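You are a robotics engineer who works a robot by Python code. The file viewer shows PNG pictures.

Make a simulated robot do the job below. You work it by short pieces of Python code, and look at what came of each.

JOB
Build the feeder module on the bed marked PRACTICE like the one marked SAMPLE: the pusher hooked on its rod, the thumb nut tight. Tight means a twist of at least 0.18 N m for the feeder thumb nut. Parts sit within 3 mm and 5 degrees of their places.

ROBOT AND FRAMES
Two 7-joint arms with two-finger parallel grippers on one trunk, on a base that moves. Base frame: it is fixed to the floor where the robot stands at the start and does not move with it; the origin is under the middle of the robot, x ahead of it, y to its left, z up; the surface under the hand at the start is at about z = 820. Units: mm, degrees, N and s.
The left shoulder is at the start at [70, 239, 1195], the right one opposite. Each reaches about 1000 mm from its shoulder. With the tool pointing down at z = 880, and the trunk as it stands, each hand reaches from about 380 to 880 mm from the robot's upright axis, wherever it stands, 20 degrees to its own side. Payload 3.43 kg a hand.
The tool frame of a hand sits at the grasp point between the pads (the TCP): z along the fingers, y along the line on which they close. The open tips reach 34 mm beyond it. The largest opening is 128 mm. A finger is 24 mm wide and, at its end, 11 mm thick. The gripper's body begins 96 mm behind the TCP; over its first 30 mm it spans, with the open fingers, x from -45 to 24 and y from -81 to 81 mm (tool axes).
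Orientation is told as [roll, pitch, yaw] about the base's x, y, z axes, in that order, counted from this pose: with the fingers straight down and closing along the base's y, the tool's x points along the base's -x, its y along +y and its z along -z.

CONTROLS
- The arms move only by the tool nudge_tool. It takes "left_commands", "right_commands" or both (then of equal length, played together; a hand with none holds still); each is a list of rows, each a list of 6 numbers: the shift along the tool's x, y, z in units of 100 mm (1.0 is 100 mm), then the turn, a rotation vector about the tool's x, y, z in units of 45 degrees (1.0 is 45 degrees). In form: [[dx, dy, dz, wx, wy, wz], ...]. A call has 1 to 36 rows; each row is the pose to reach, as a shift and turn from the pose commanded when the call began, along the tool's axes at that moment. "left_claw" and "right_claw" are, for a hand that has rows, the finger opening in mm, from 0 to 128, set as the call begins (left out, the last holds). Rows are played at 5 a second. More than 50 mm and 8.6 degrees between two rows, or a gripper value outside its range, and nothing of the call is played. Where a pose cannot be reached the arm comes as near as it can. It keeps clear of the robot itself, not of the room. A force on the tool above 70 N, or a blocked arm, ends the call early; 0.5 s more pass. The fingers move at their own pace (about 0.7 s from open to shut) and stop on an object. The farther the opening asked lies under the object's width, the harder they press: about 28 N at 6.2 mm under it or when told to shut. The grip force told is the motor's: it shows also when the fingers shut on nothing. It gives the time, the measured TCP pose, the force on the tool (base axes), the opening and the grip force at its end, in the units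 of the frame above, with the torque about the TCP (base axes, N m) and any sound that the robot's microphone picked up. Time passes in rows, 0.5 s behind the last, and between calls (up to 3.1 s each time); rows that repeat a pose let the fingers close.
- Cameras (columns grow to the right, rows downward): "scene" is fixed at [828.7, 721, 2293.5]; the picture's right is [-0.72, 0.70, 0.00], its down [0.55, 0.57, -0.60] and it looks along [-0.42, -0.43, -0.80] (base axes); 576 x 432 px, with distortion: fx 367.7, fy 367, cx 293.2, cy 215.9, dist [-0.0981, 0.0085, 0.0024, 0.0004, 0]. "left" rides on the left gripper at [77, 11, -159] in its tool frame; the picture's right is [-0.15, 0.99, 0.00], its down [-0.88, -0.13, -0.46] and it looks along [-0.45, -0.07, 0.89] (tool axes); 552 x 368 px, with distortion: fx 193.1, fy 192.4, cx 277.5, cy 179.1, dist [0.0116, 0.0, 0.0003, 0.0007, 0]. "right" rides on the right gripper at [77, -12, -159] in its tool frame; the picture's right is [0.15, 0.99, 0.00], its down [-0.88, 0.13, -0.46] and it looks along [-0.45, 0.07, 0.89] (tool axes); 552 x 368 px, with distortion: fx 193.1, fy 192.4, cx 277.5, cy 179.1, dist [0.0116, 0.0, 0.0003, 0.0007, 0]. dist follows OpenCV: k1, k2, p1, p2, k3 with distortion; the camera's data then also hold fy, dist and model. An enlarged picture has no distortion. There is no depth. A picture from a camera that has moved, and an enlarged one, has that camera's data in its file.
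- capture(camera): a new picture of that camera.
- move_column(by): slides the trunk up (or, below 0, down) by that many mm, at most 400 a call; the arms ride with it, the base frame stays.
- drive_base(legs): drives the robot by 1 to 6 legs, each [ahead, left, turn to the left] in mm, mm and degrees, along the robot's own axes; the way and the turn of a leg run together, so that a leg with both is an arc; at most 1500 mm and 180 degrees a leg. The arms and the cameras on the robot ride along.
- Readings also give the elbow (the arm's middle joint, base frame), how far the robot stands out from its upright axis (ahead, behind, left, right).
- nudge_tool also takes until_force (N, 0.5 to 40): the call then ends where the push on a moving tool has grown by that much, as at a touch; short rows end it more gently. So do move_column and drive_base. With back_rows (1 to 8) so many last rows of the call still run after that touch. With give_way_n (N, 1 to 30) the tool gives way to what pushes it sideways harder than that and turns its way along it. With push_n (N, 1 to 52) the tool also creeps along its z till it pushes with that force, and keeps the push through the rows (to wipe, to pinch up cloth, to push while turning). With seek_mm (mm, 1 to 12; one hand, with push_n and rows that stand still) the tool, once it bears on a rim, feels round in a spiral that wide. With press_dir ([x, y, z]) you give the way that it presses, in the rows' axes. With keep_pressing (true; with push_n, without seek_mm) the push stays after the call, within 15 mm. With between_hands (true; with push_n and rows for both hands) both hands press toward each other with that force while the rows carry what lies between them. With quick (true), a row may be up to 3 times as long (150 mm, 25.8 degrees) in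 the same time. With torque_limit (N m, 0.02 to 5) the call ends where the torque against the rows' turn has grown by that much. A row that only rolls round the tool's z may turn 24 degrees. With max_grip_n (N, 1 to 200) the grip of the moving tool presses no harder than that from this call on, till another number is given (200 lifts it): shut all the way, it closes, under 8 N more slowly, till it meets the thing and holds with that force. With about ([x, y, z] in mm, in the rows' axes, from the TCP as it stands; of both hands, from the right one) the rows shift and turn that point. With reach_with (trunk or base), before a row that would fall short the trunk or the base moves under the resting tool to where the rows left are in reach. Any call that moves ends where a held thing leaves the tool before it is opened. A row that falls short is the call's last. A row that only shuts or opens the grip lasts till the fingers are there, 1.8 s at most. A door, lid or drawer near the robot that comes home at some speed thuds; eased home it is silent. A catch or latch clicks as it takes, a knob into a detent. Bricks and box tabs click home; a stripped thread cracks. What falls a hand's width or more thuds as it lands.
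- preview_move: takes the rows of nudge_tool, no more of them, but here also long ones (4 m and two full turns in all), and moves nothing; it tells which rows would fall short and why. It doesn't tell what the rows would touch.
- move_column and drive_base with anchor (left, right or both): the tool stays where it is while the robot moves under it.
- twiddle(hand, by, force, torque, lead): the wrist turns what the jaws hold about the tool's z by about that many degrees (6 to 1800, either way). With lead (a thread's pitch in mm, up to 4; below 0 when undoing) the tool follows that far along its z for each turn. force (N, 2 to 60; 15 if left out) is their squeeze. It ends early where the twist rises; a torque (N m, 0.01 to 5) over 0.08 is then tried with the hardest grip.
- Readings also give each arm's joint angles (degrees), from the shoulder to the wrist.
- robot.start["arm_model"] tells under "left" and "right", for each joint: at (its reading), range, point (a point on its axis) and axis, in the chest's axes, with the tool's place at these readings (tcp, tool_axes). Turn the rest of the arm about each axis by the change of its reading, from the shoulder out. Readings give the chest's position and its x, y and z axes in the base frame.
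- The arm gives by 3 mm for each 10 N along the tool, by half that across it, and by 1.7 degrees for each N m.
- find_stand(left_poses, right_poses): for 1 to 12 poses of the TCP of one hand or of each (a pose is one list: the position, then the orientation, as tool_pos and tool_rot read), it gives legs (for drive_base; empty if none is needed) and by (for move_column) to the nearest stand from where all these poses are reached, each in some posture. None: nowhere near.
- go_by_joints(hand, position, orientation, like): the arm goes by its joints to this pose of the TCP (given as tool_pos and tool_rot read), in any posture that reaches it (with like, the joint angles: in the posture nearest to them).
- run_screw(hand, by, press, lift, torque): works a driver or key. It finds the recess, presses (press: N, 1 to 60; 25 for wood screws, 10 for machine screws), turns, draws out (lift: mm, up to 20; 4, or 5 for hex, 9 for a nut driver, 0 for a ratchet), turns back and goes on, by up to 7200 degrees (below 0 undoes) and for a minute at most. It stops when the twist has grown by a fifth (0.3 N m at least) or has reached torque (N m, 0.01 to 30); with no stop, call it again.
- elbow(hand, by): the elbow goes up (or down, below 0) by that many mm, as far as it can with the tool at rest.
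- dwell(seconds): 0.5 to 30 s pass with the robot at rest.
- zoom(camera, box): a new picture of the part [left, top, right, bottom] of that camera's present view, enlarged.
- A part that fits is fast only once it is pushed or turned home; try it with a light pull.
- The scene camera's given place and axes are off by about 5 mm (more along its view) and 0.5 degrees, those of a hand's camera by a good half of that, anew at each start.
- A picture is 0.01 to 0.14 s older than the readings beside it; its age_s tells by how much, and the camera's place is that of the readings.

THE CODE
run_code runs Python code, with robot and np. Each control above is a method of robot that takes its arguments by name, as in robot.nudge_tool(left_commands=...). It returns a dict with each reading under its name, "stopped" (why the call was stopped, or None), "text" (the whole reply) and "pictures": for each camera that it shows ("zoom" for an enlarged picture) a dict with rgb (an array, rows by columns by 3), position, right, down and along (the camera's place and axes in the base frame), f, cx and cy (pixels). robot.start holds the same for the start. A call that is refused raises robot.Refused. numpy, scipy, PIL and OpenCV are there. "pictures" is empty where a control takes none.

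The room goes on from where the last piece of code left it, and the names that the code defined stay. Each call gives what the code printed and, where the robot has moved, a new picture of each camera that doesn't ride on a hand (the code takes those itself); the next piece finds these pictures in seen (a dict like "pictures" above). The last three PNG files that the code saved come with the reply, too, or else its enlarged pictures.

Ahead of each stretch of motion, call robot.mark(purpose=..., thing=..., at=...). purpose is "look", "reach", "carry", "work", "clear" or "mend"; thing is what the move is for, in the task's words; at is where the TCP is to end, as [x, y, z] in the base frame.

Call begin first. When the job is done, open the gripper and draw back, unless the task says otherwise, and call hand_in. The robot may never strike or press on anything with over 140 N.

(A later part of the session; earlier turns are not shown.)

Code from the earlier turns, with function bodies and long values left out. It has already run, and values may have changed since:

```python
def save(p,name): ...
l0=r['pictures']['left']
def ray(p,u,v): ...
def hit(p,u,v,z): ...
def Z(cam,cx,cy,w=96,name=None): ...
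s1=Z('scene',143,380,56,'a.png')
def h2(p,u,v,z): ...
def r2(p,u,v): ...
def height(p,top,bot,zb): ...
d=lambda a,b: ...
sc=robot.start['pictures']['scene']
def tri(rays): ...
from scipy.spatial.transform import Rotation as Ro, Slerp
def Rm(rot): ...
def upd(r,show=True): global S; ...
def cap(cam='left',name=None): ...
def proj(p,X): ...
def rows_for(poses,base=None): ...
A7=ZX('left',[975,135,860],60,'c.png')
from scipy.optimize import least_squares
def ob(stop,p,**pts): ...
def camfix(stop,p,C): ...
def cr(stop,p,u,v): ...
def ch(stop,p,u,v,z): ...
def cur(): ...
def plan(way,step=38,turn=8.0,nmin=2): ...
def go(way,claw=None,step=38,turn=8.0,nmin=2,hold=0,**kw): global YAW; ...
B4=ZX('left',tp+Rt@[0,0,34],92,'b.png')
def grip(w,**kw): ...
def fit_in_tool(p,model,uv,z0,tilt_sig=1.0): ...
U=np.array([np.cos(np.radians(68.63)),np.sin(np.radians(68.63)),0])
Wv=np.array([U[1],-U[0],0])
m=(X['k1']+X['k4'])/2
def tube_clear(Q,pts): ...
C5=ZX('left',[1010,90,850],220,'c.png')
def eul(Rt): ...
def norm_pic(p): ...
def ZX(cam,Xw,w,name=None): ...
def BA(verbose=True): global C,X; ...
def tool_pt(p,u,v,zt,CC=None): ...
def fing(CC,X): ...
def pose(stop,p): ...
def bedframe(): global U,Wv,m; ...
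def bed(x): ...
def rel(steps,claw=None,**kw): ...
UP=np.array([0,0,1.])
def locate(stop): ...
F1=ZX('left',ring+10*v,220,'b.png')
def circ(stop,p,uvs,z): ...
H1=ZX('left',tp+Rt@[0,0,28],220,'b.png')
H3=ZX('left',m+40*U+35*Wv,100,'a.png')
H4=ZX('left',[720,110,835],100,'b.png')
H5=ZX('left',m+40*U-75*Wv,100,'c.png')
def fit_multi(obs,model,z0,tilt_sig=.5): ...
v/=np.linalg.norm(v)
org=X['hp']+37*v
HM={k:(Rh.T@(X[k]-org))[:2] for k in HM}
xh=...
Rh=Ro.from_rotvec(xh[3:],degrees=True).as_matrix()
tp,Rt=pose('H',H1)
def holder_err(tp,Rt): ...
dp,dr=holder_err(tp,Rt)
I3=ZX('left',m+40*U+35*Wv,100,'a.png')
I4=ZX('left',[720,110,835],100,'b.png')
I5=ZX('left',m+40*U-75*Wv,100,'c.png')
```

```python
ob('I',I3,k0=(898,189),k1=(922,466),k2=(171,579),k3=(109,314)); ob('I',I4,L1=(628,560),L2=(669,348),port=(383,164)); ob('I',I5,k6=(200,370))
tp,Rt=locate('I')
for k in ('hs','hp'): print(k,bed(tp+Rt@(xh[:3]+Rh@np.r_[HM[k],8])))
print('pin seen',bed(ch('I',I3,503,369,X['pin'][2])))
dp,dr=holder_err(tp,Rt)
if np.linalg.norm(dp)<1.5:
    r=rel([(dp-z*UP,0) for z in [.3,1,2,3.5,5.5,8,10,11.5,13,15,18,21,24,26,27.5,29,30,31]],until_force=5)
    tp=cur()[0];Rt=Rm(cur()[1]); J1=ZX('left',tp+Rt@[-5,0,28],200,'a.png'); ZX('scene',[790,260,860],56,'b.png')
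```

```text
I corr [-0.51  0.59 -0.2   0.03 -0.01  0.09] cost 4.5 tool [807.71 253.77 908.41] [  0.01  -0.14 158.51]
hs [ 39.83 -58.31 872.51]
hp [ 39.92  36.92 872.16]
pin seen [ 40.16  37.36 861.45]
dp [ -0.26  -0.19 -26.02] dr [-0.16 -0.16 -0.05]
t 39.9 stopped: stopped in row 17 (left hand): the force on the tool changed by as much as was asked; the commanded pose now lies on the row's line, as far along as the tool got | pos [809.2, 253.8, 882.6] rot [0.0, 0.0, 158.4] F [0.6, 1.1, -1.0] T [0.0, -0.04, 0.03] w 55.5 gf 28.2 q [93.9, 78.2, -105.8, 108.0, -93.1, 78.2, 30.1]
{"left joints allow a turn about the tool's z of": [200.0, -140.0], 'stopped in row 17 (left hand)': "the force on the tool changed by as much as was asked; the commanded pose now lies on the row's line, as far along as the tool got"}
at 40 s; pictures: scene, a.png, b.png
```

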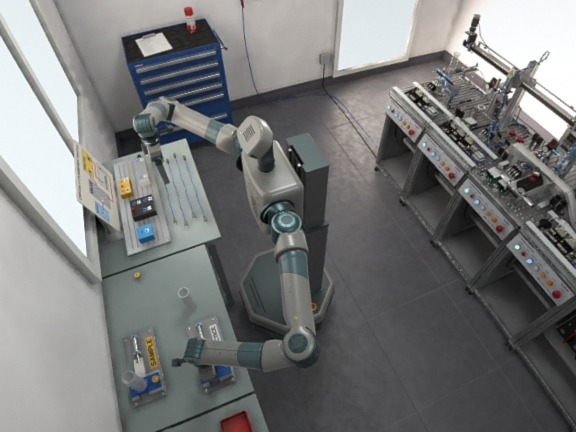

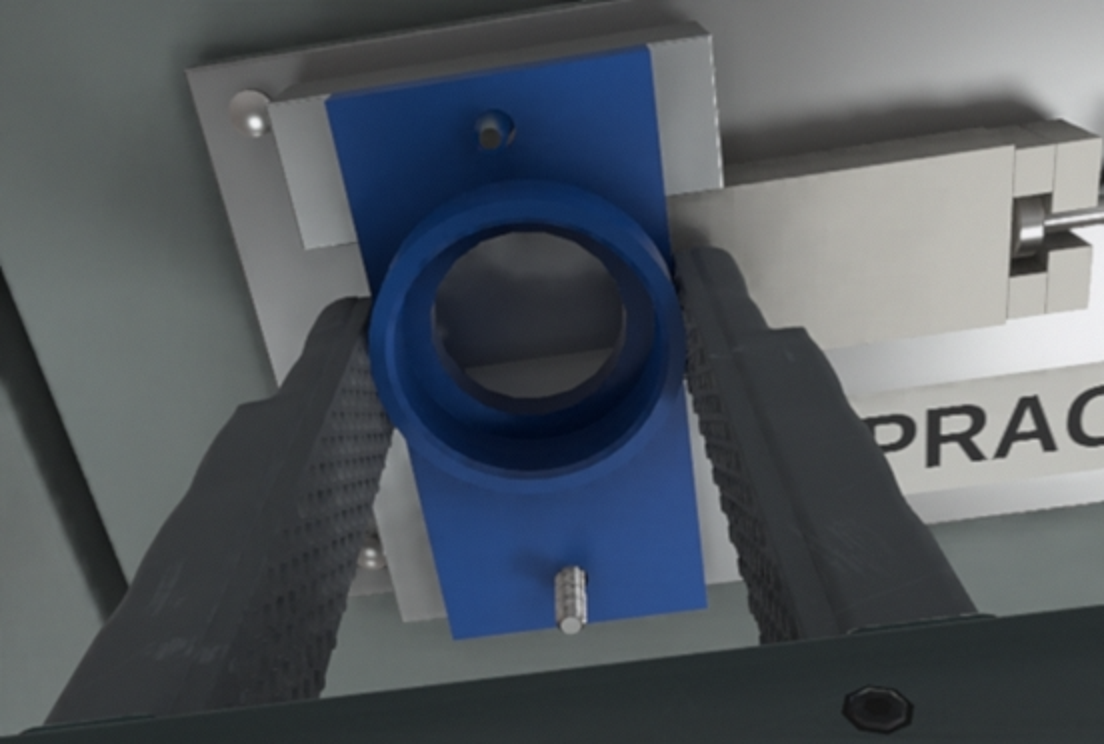

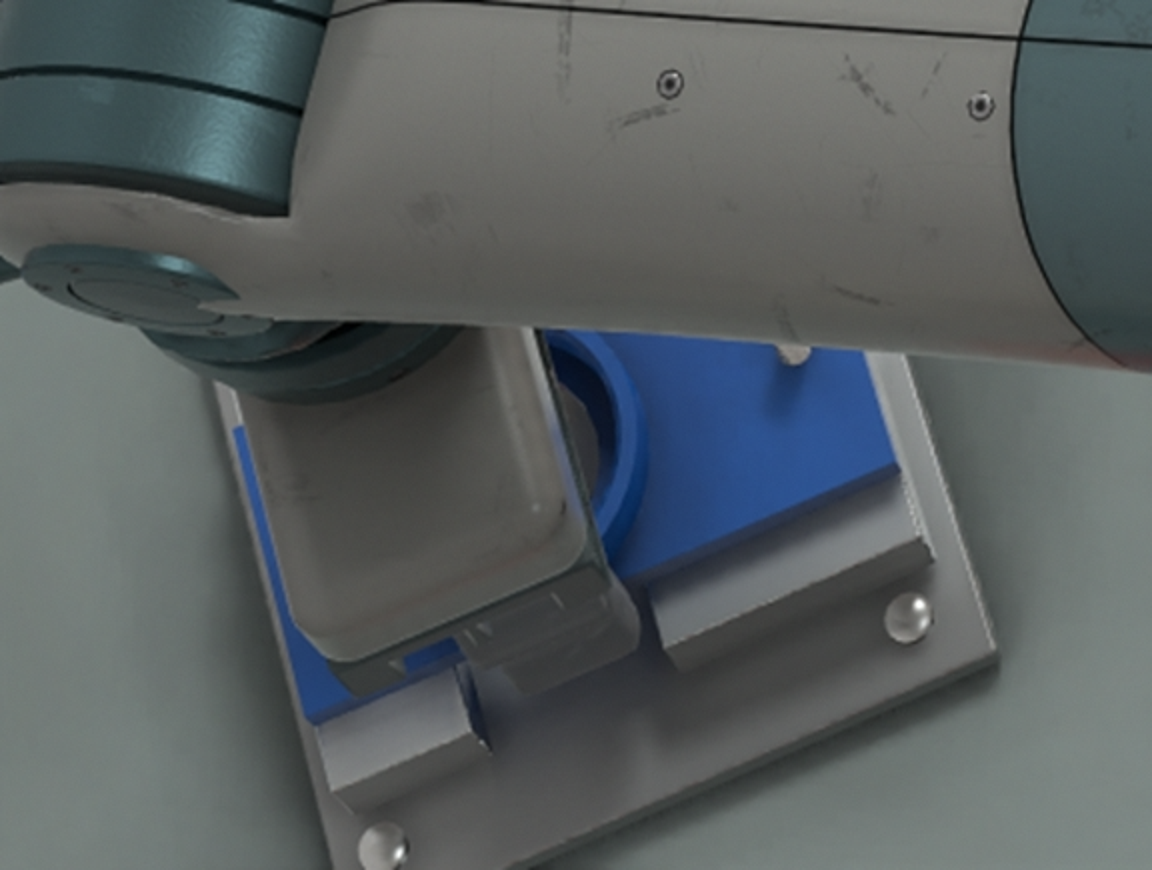

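```python
J2=ZX('left',X['stud']-5*UP,92,'a.png')
for uv in [(839,190),(877,185),(930,176),(975,210),(1005,280),(1052,350)]:
    a=tool_pt(B4,*uv,0); b=tool_pt(B4,*uv,34); print(uv,a+(b-a)*(12-a[0])/(b[0]-a[0]),a+(b-a)*(10-a[0])/(b[0]-a[0]))
pf=dict(l0); pf.update({k:F1[k] for k in('position','right','down','along')})
print('panel',tri([ray(pf,88,113),ray(sc,120,230)]))
ZX('scene',[1000,-400,1000],130,'b.png')
```

```text
(839, 190) [12.   30.73 34.62] [10.   31.26 40.69]
(877, 185) [12.   34.03 34.5 ] [10.   34.66 40.57]
(930, 176) [12.   38.69 34.89] [10.   39.47 40.97]
(975, 210) [12.   40.84 24.41] [10.   41.68 30.16]
(1005, 280) [12.   40.28  7.48] [10.   41.1  12.71]
(1052, 350) [12.   40.92 -7.41] [10.   41.76 -2.65]
panel (array([ 747.95, -307.17, 1143.75]), [16.81, 16.81])
at 40 s; pictures: a.png, b.png
```

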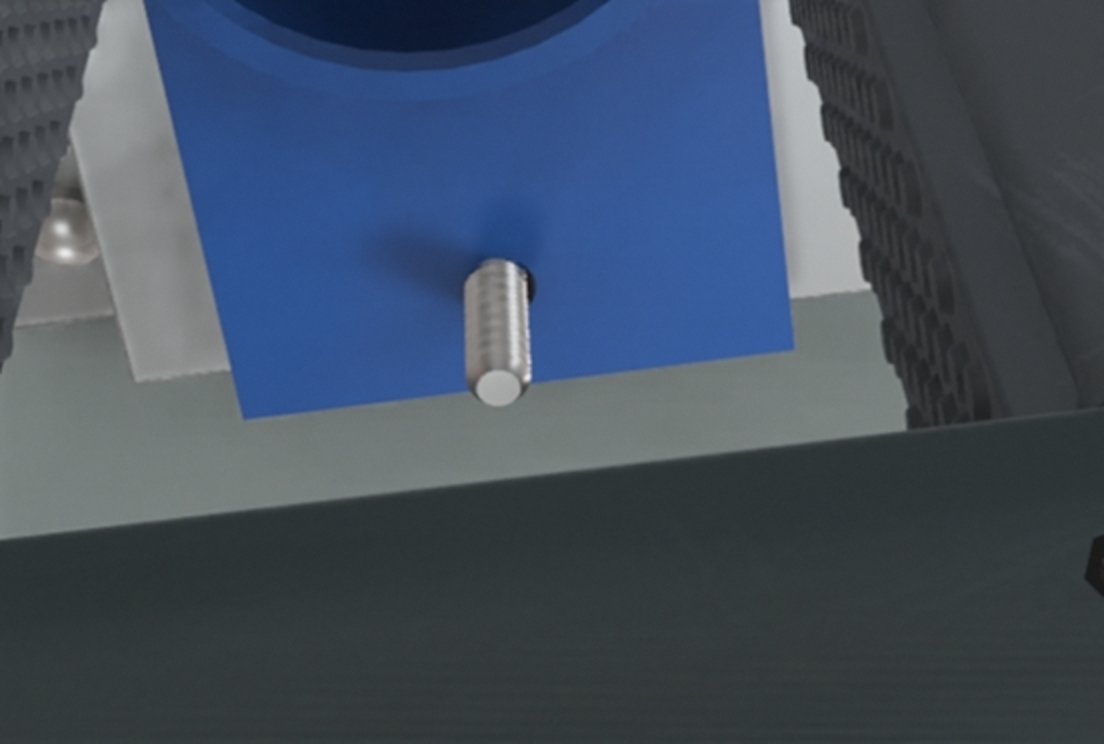

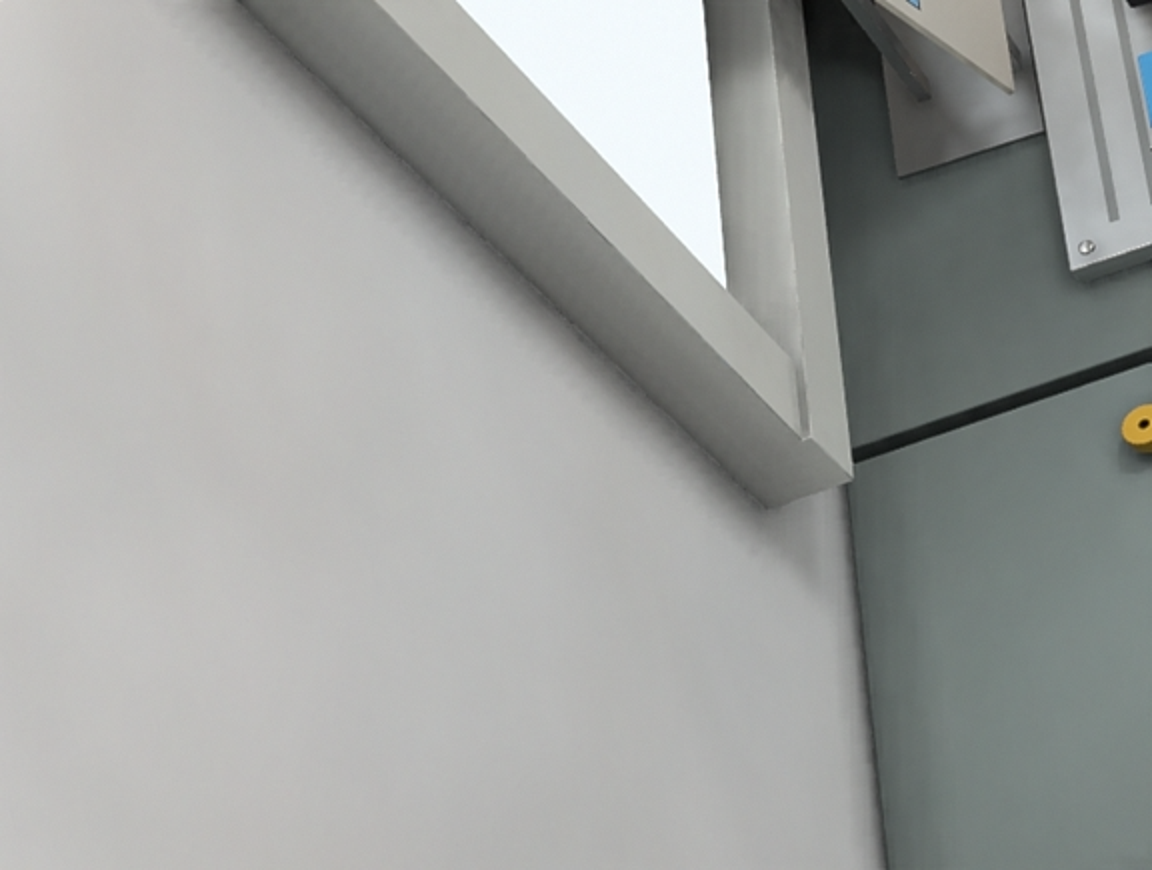

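```python
zz=ZX('scene',[1000,-400,1000],130)
q,e=tri([ray(pf,88,113),cr('scene',zz,853,477)]); print(q,e,'from nut u,w',(q-X['nut'])@U,(q-X['nut'])@Wv)
ob('J',J1,k0=(711,35),k1=(724,187),k2=(304,250),k3=(268,103)); ob('J',J2,k6=(135,382),stud=(498,388)); ob('J',J1,pin=(490,139))
BA(['nut','stud']); bedframe(); print(bed(X['stud']),bed(X['pin']),X['pA'],X['b0'],X['L1'])
print('sample nut top',tri([cr('scene',s1,825,394),cr('A',A7,559,461),cr('C',C5,477,514)]))
```

```text
[ 931.59 -342.87  926.33] [0.78, 0.78] from nut u,w 31.915063519309626 125.51137216100051
cost 52.44338900474783 432 max 2.2055070814772293
mount [-1.01  2.91 -0.97 -0.34  0.04 -0.04] [0.41 0.31 1.33 0.07 0.08 0.07]
A [ 0.18 -0.27 -0.6  -0.01  0.02 -0.07] 
B [ 0.5   0.04  0.03 -0.01 -0.02 -0.07] 
C [-0.25  0.28  0.72  0.01  0.04 -0.05] 
D [ 0.42  0.11  0.47  0.04 -0.    0.02] 
F [-0.57 -0.47  0.27  0.02  0.03 -0.02] 
H [ 0.73  0.1  -0.48 -0.02  0.    0.1 ] 
I [-0.04  0.44 -0.14  0.04 -0.01  0.04] 
J [-0.9  -0.21 -0.24  0.02 -0.02  0.09] 
L0 [-0.3   0.12 -0.01 -0.01  0.01 -0.14] 
scene [-5.61 -1.91 -3.2  -0.04 -0.55 -0.26] 
nut [ 802.99 -326.98  834.63] [0.49 0.5  1.55]
stud [757.34 273.54 869.88] [0.33 0.36 1.39]
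bed yaw 68.63033835307405
[ 39.6  -58.3  869.88] [ 39.7   36.86 860.77] [ 561.21 -134.72  834.89] [ 870.19 -297.12  824.29] [681.    99.29 825.43]
sample nut top (array([982.21, 132.07, 872.26]), [0.18, 0.21, 0.14])
at 40 s; pictures: 143_zoom.png
```

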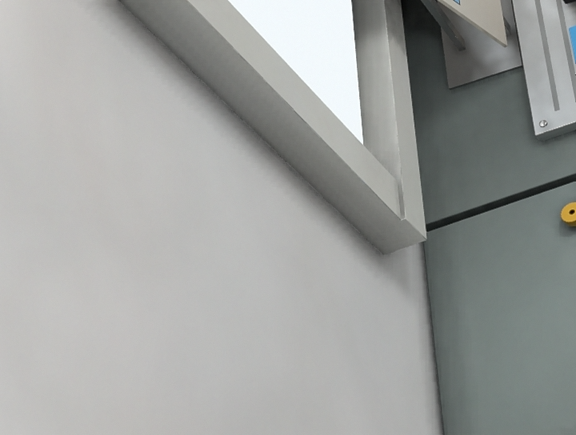

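```python
robot.mark(purpose='clear',thing='blue tube holder',at=[809,254,940])
r=grip(70)
n=X['nut'].copy()
robot.mark(purpose='reach',thing='thumb nut',at=[float(n[0]),float(n[1]),858])
r=go([([809,254,960],160),([860,-30,975],205),([n[0],n[1],940],215),([n[0],n[1],882],215)],hold=1)
cap('left','a.png'); K1=ZX('left',n,110,'b.png')
```

```text
t 40.5 stopped: None | pos [808.3, 253.0, 882.9] rot [0.0, -0.1, 158.4] F [0.1, 0.4, 0.4] T [-0.02, 0.03, -0.02] w 69.5 gf 0.0 q [93.8, 78.1, -105.8, 107.8, -93.0, 78.2, 30.1]
{'left_mean force': [-0.04, -0.14, -0.47], 'right_mean force': [-0.07, -0.35, -0.12], "left joints allow a turn about the tool's z of": [200.0, -140.0]}
t 45.8 stopped: None | pos [805.5, -327.1, 884.0] rot [0.3, 0.2, -145.0] F [0.6, 0.1, -0.2] T [-0.01, 0.03, 0.01] w 69.5 gf 0.1 q [88.8, 5.2, -100.1, 64.2, -87.1, 79.9, 115.7]
{"left joints allow a turn about the tool's z of": [280.0, -60.0]}
at 46 s; pictures: scene, a.png, b.png
```

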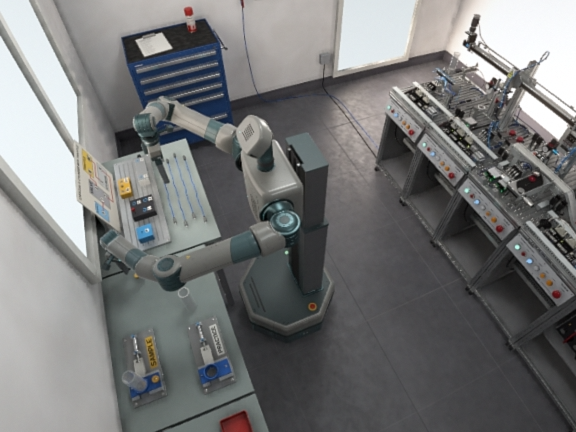

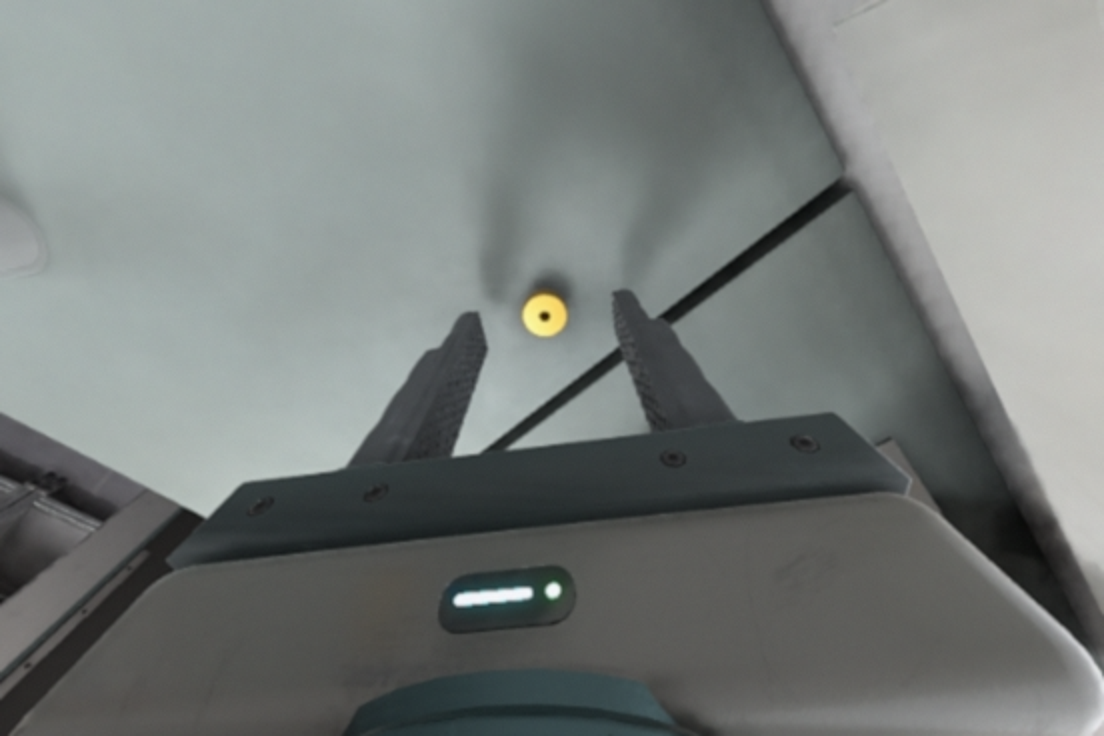

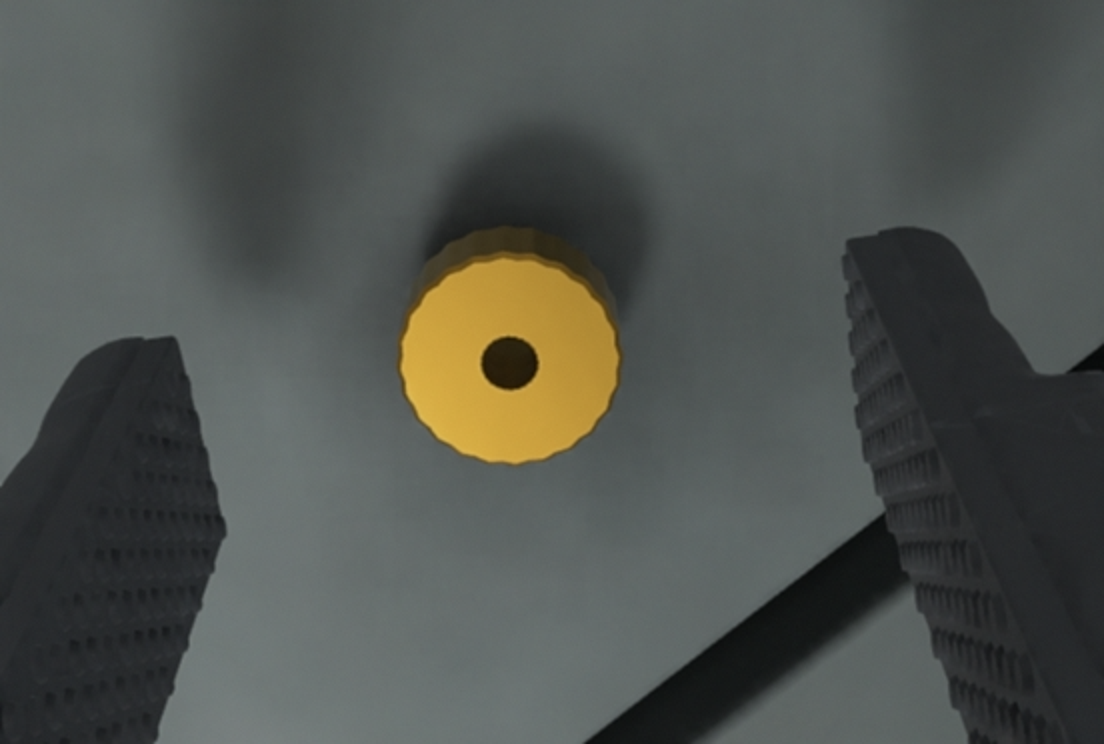

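```python
ob('K',K1,nut=(510,363)); tp,Rt=locate('K')
g=X['nut']+23*UP; dp=g-tp; dr=Ro.from_matrix(Rm([0,0,215])@Rt.T).as_rotvec(degrees=True); print(dp,dr)
r=rel([(np.r_[dp[:2]*.9*min(1,2*s),dp[2]*s],dr*.7*min(1,2*s)) for s in [.2,.45,.7,.9,1]],until_force=6,claw=38)
if not r['stopped']: r=grip(0,max_grip_n=200)
tp=cur()[0];Rt=Rm(cur()[1]); G3=ZX('left',tp+Rt@[0,0,25],92,'a.png'); ZX('scene',[790,240,850],60,'b.png')
```

```text
K corr [-0.09 -0.59  0.12 -0.01  0.    0.  ] cost 0.4 tool [ 805.45 -327.65  884.01] [   0.33    0.19 -144.95]
[ -2.46   0.68 -26.37] [ 0.16  0.35 -0.05]
t 47.4 stopped: None | pos [803.4, -326.8, 858.5] rot [-0.4, 0.2, -145.0] F [0.5, -0.1, -0.2] T [0.01, 0.01, 0.02] w 37.6 gf 0.1 q [86.7, 4.5, -100.9, 62.7, -87.9, 78.8, 115.0]
{"left joints allow a turn about the tool's z of": [280.0, -60.0]}
t 47.9 stopped: None | pos [803.6, -326.0, 857.2] rot [0.2, 0.2, -144.9] F [1.4, -0.5, 2.3] T [-0.02, -0.03, 0.02] w 25.0 gf 28.1 q [86.8, 4.8, -101.0, 63.5, -88.3, 78.3, 115.6]
{'left_mean force': [0.38, -0.24, 0.7], 'right_mean force': [0.32, 0.07, 0.15], "left joints allow a turn about the tool's z of": [280.0, -60.0]}
at 48 s; pictures: scene, a.png, b.png
```

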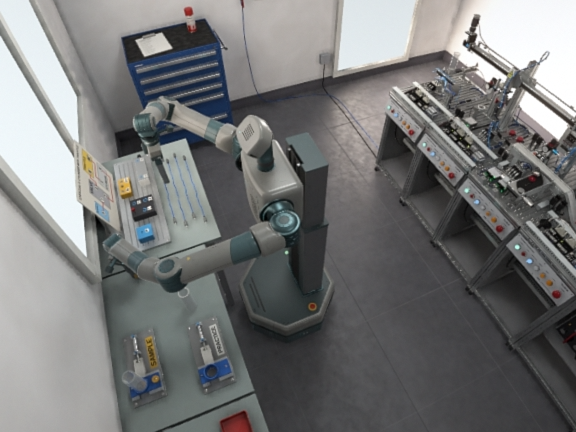

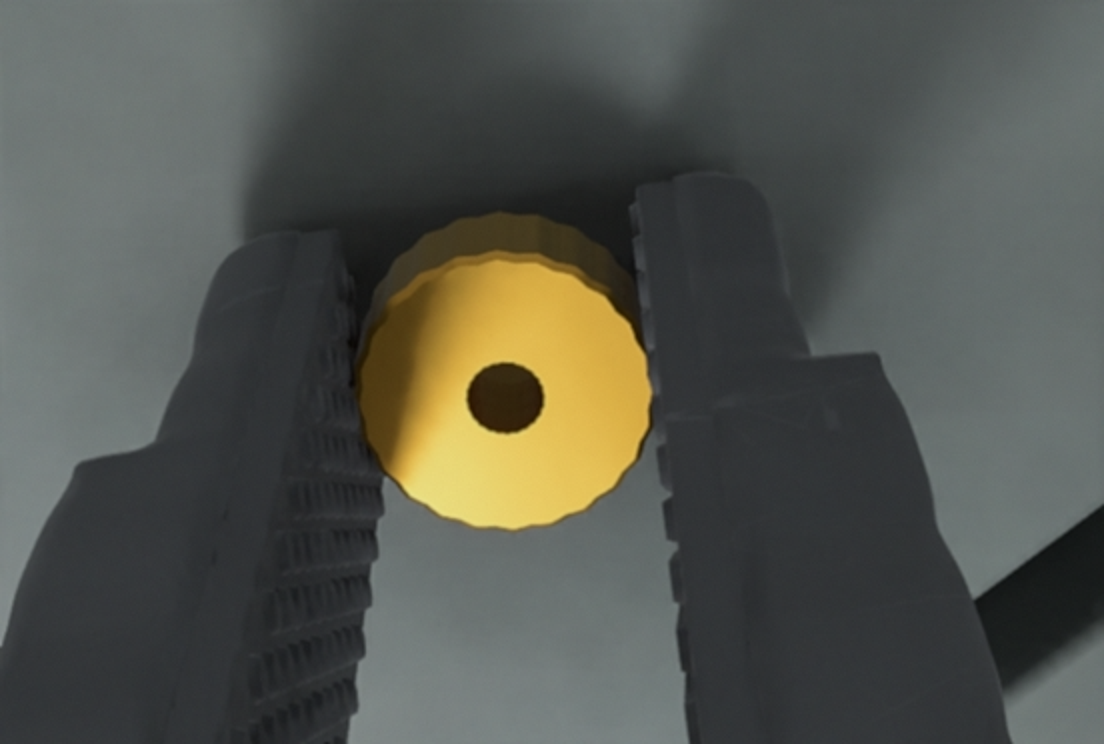

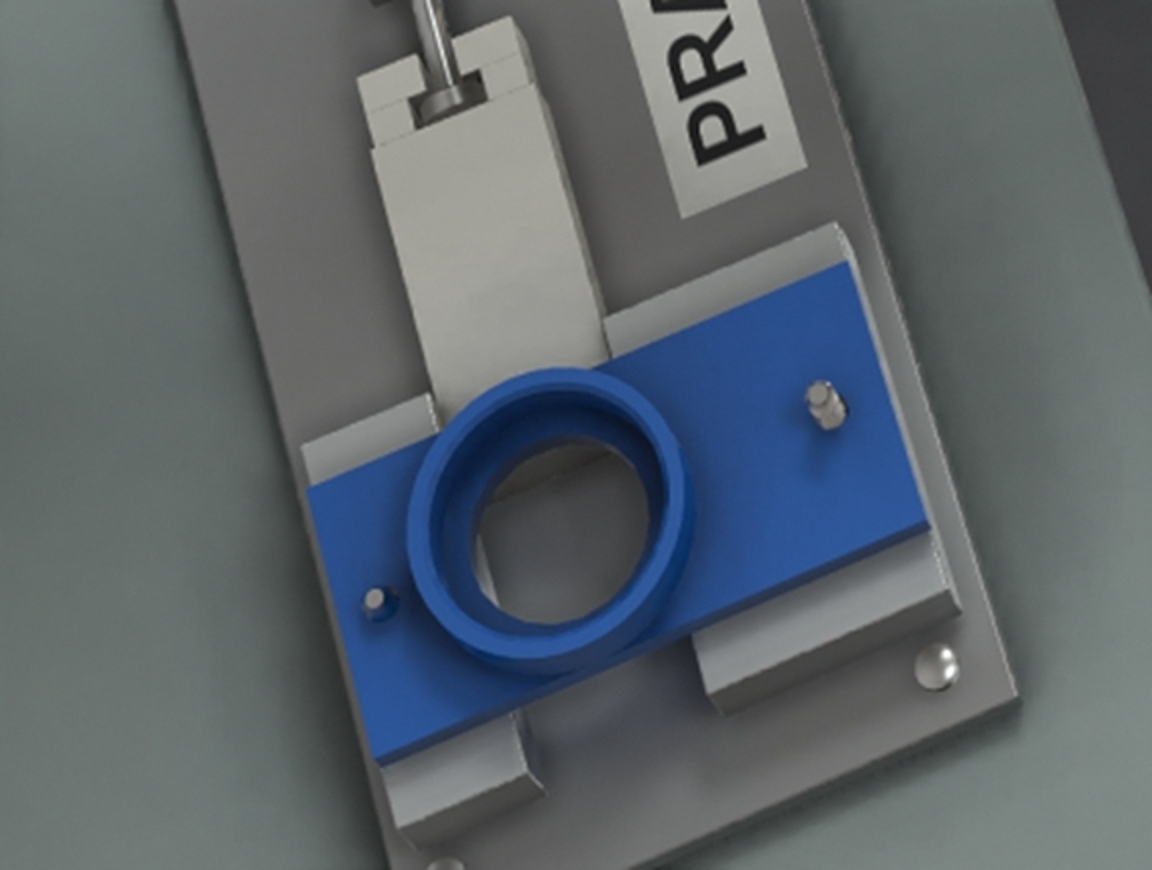

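```python
for z in (22,23,24): print(tool_pt(G3,506,398,z), np.linalg.norm(tool_pt(G3,356,394,z+.5)-tool_pt(G3,653,392,z+.5)))
nt=tool_pt(G3,506,398,23)
tg=X['stud']-Rm([0,0,204])@(nt+[0,0,18])+7*UP; print(tg)
way=[([803,-326,945],215),([875,-30,980],210),([tg[0],tg[1],965],204),(tg,204)]
c=tube_clear(plan(way,step=5),[(a,b,37) for a,b in [(13,40),(13,-40),(-13,40),(-13,-40)]]); print(c); assert c>30
robot.mark(purpose='carry',thing='thumb nut',at=[float(tg[0]),float(tg[1]),908])
r=go(way,hold=1)
cap('left','a.png')
M1=ZX('left',m+35*U-20*Wv,230,'b.png'); M2=ZX('left',X['stud'],100,'c.png')
```

```text
[-0.76 -0.21 22.  ] 25.323329382020496
[-1.18 -0.29 23.  ] 25.462108448048355
[-1.6  -0.36 24.  ] 25.600887514076216
[758.53 273.76 917.88]
89.67896369376437
t 53.3 stopped: None | pos [757.3, 271.0, 917.6] rot [-0.5, -0.5, -155.9] F [0.1, -0.8, -0.5] T [-0.03, 0.05, 0.02] w 25.0 gf 28.3 q [95.2, 85.2, -101.5, 116.8, -92.2, 84.7, 77.5]
{"left joints allow a turn about the tool's z of": [250.0, -90.0]}
at 53 s; pictures: scene, a.png, b.png, c.png
```

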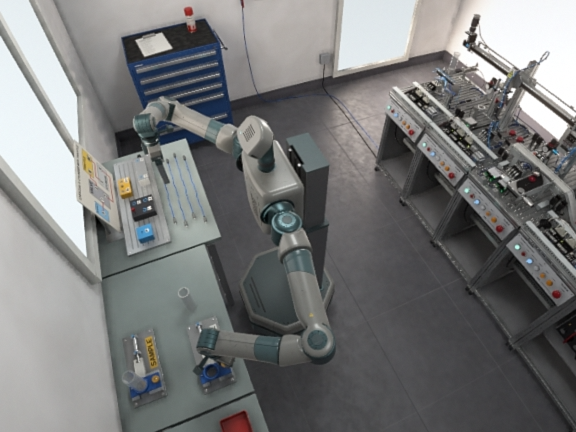

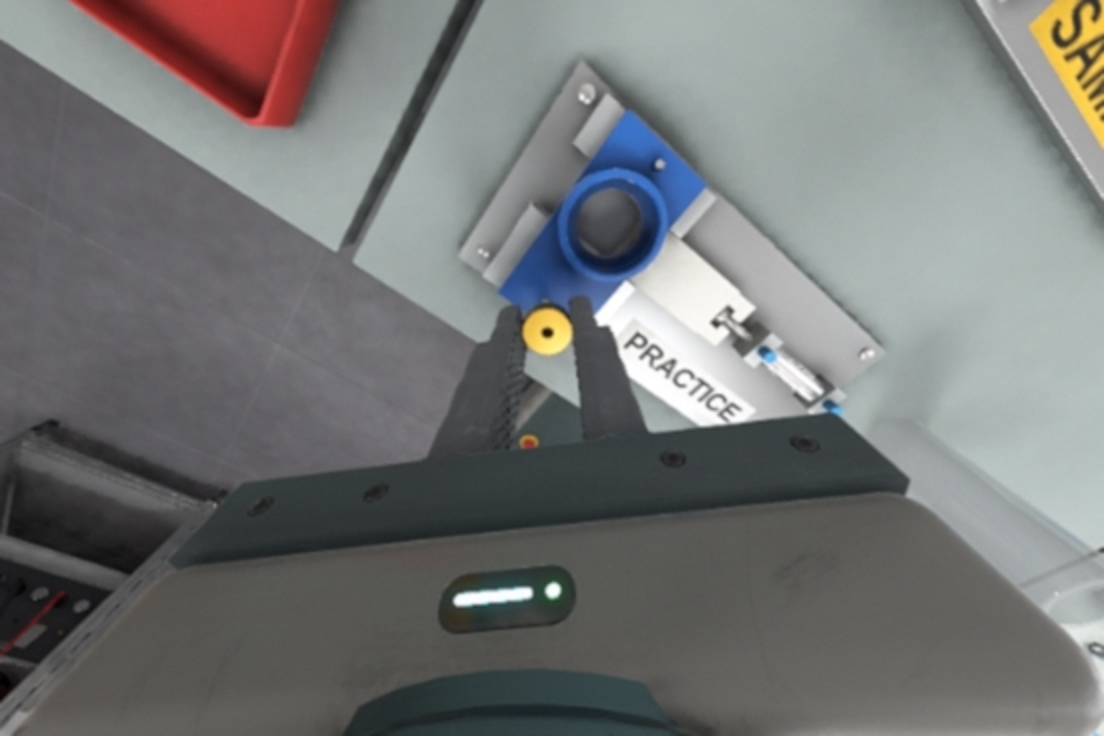

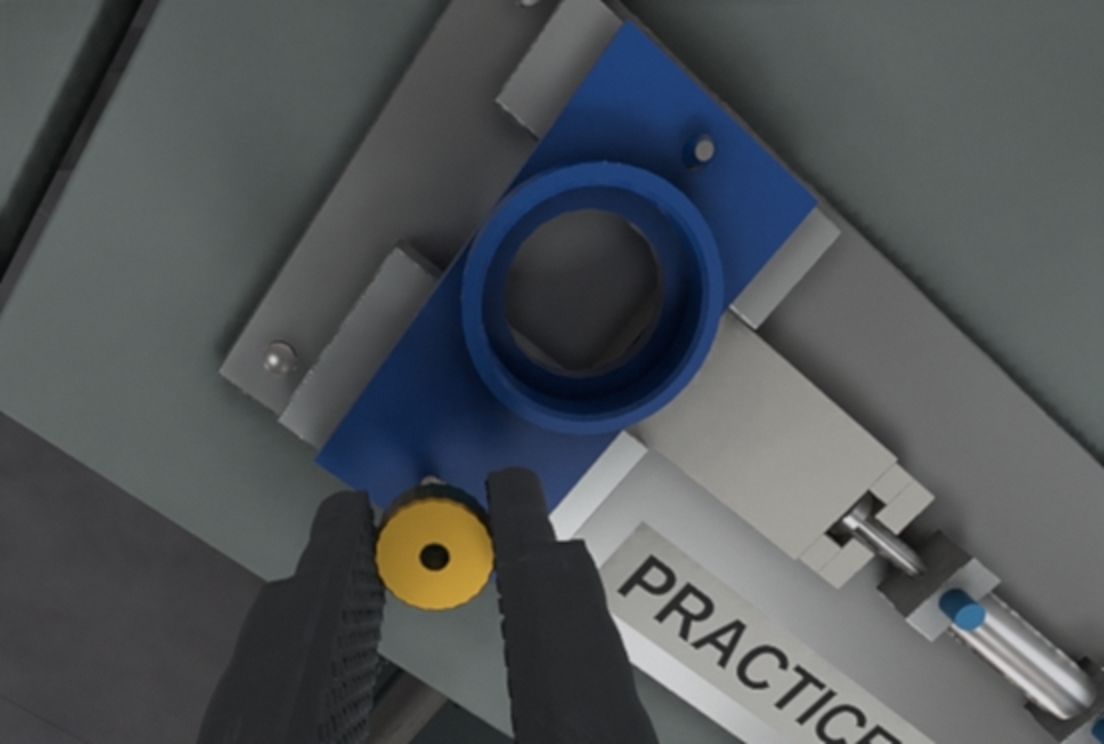

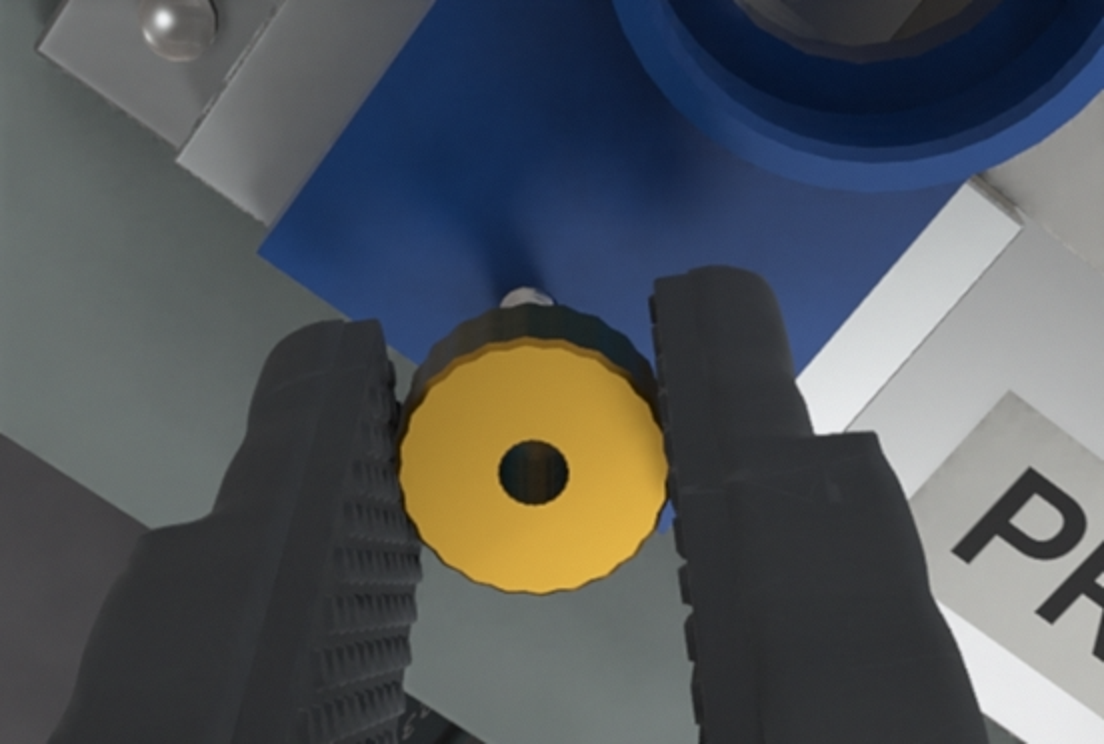

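```python
ob('M',M1,k2=(496,101),k0=(840,233),k1=(755,330),k7=(398,249),pin=(704,150),port=(968,615)); ob('M',M2,k6=(176,160),k4=(1023,226),L4=(1011,390))
tp,Rt=locate('M')
nt=tool_pt(M2,534,472,23); print(nt)
print('nut bottom',bed(tp+Rt@(nt+[0,0,18])),'stud',bed(X['stud']))
print('stud foot front',bed(ch('M',M2,525,287,m[2]+8)-3*Rt[:,0]))
Rg=Rm([0,0,eul(Rt)[2]]); dp=X['stud']-Rg@(nt+[0,0,18])-tp; dr=Ro.from_matrix(Rg@Rt.T).as_rotvec(degrees=True); print(dp,dr)
M3=ZX('left',m+40*U+20*UP,110,'a.png')
```

```text
M corr [ 0.44  1.28  0.97 -0.1  -0.08  0.03] cost 15.5 tool [758.36 272.13 918.49] [  -0.35   -0.49 -155.86]
[-1.05 -0.31 23.  ]
nut bottom [ 38.05 -58.22 877.5 ] stud [ 39.6  -58.3  869.88]
stud foot front [ 39.54 -58.1  853.88]
[ 0.06  1.56 -7.61] [-0.12 -0.59  0.  ]
at 53 s; pictures: a.png
```

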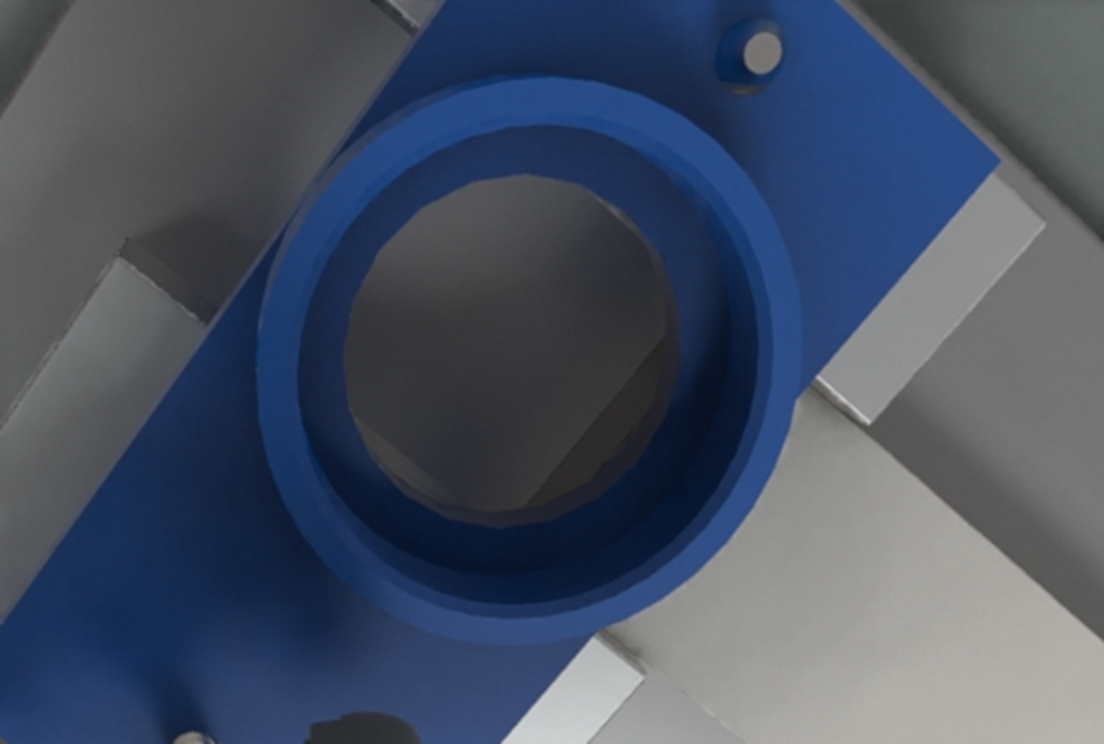

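```python
dp[2]=0; dr*=.8
r=rel([(dp*.7-2*UP,dr*.7),(dp-4.2*UP,dr),(dp-5.5*UP,dr)])
N1=ZX('left',m+35*U-20*Wv,230,'b.png'); N2=ZX('left',X['stud'],100,'c.png')
```

```text
t 54.3 stopped: None | pos [757.7, 273.0, 912.7] rot [0.1, 0.1, -155.8] F [0.3, 0.4, -0.4] T [0.0, -0.03, -0.01] w 25.0 gf 28.0 q [94.6, 85.8, -101.7, 117.2, -93.1, 83.3, 77.4]
{"left joints allow a turn about the tool's z of": [250.0, -90.0]}
at 54 s; pictures: scene, b.png, c.png
```

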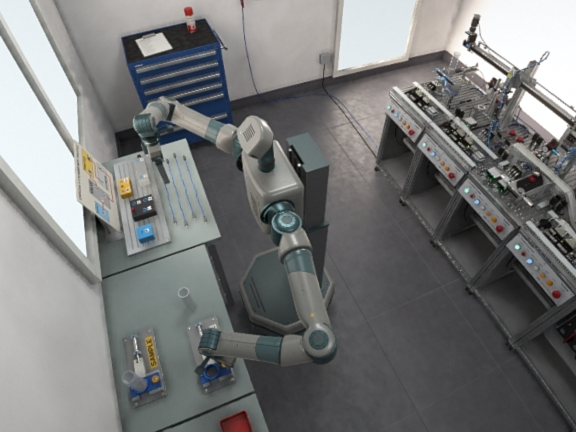

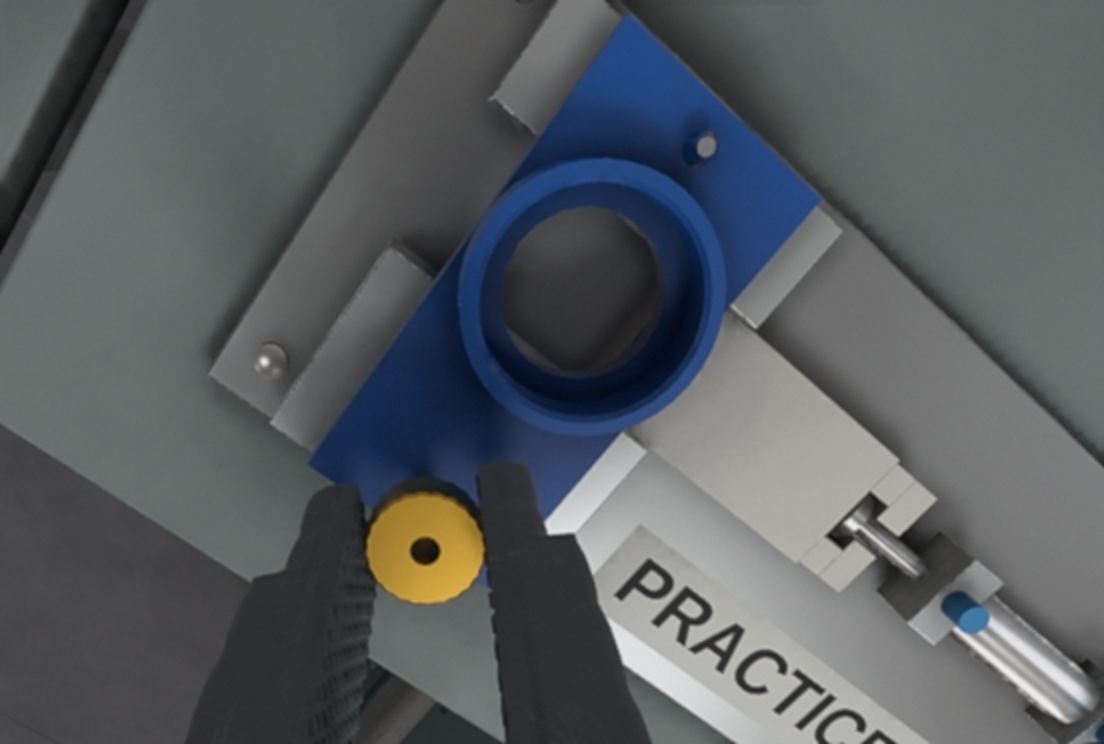

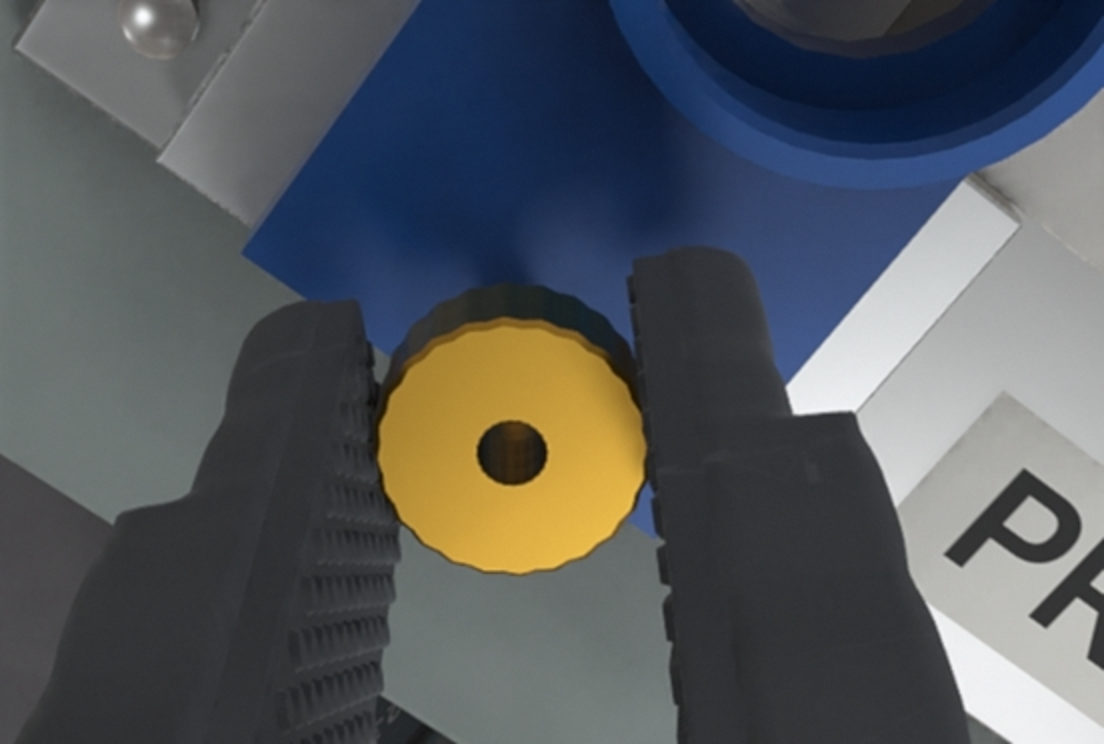

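```python
ob('N',N1,k2=(490,98),k0=(843,232),k1=(757,330),k7=(390,248),pin=(706,146),port=(974,620)); ob('N',N2,k6=(156,160),k4=(1020,225),L4=(1004,391))
tp,Rt=locate('N')
nb=tp+Rt@(nt+[0,0,18]); print('nut bottom',bed(nb)); dp=X['stud']-nb; dp[2]=0; print(dp)
if np.linalg.norm(dp)<1.3:
    r=rel([(dp-z*UP,0) for z in [.3,1,2,3,4,5,6,7.5,9,10.5,12,14,16,18,20]],until_force=5)
    O1=ZX('left',m+35*U-20*Wv,230,'b.png'); O2=ZX('left',X['stud'],100,'c.png'); ZX('scene',X['stud'],50,'a.png')
```

```text
N corr [ 0.12  0.48 -0.27 -0.03  0.01 -0.08] cost 12.4 tool [757.77 273.51 912.28] [   0.11    0.02 -155.93]
nut bottom [ 39.15 -58.78 871.28]
[0.6  0.25 0.  ]
t 57.7 stopped: stopped in row 14 (left hand): the force on the tool changed by as much as was asked; the commanded pose now lies on the row's line, as far along as the tool got | pos [759.2, 273.9, 898.7] rot [0.2, 0.1, -155.8] F [1.4, -1.3, 0.2] T [-0.09, -0.07, -0.02] w 25.0 gf 28.2 q [92.9, 85.6, -102.3, 116.9, -94.2, 81.1, 77.4]
{"left joints allow a turn about the tool's z of": [250.0, -90.0], 'stopped in row 14 (left hand)': "the force on the tool changed by as much as was asked; the commanded pose now lies on the row's line, as far along as the tool got"}
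at 58 s; pictures: scene, b.png, c.png, a.png
```

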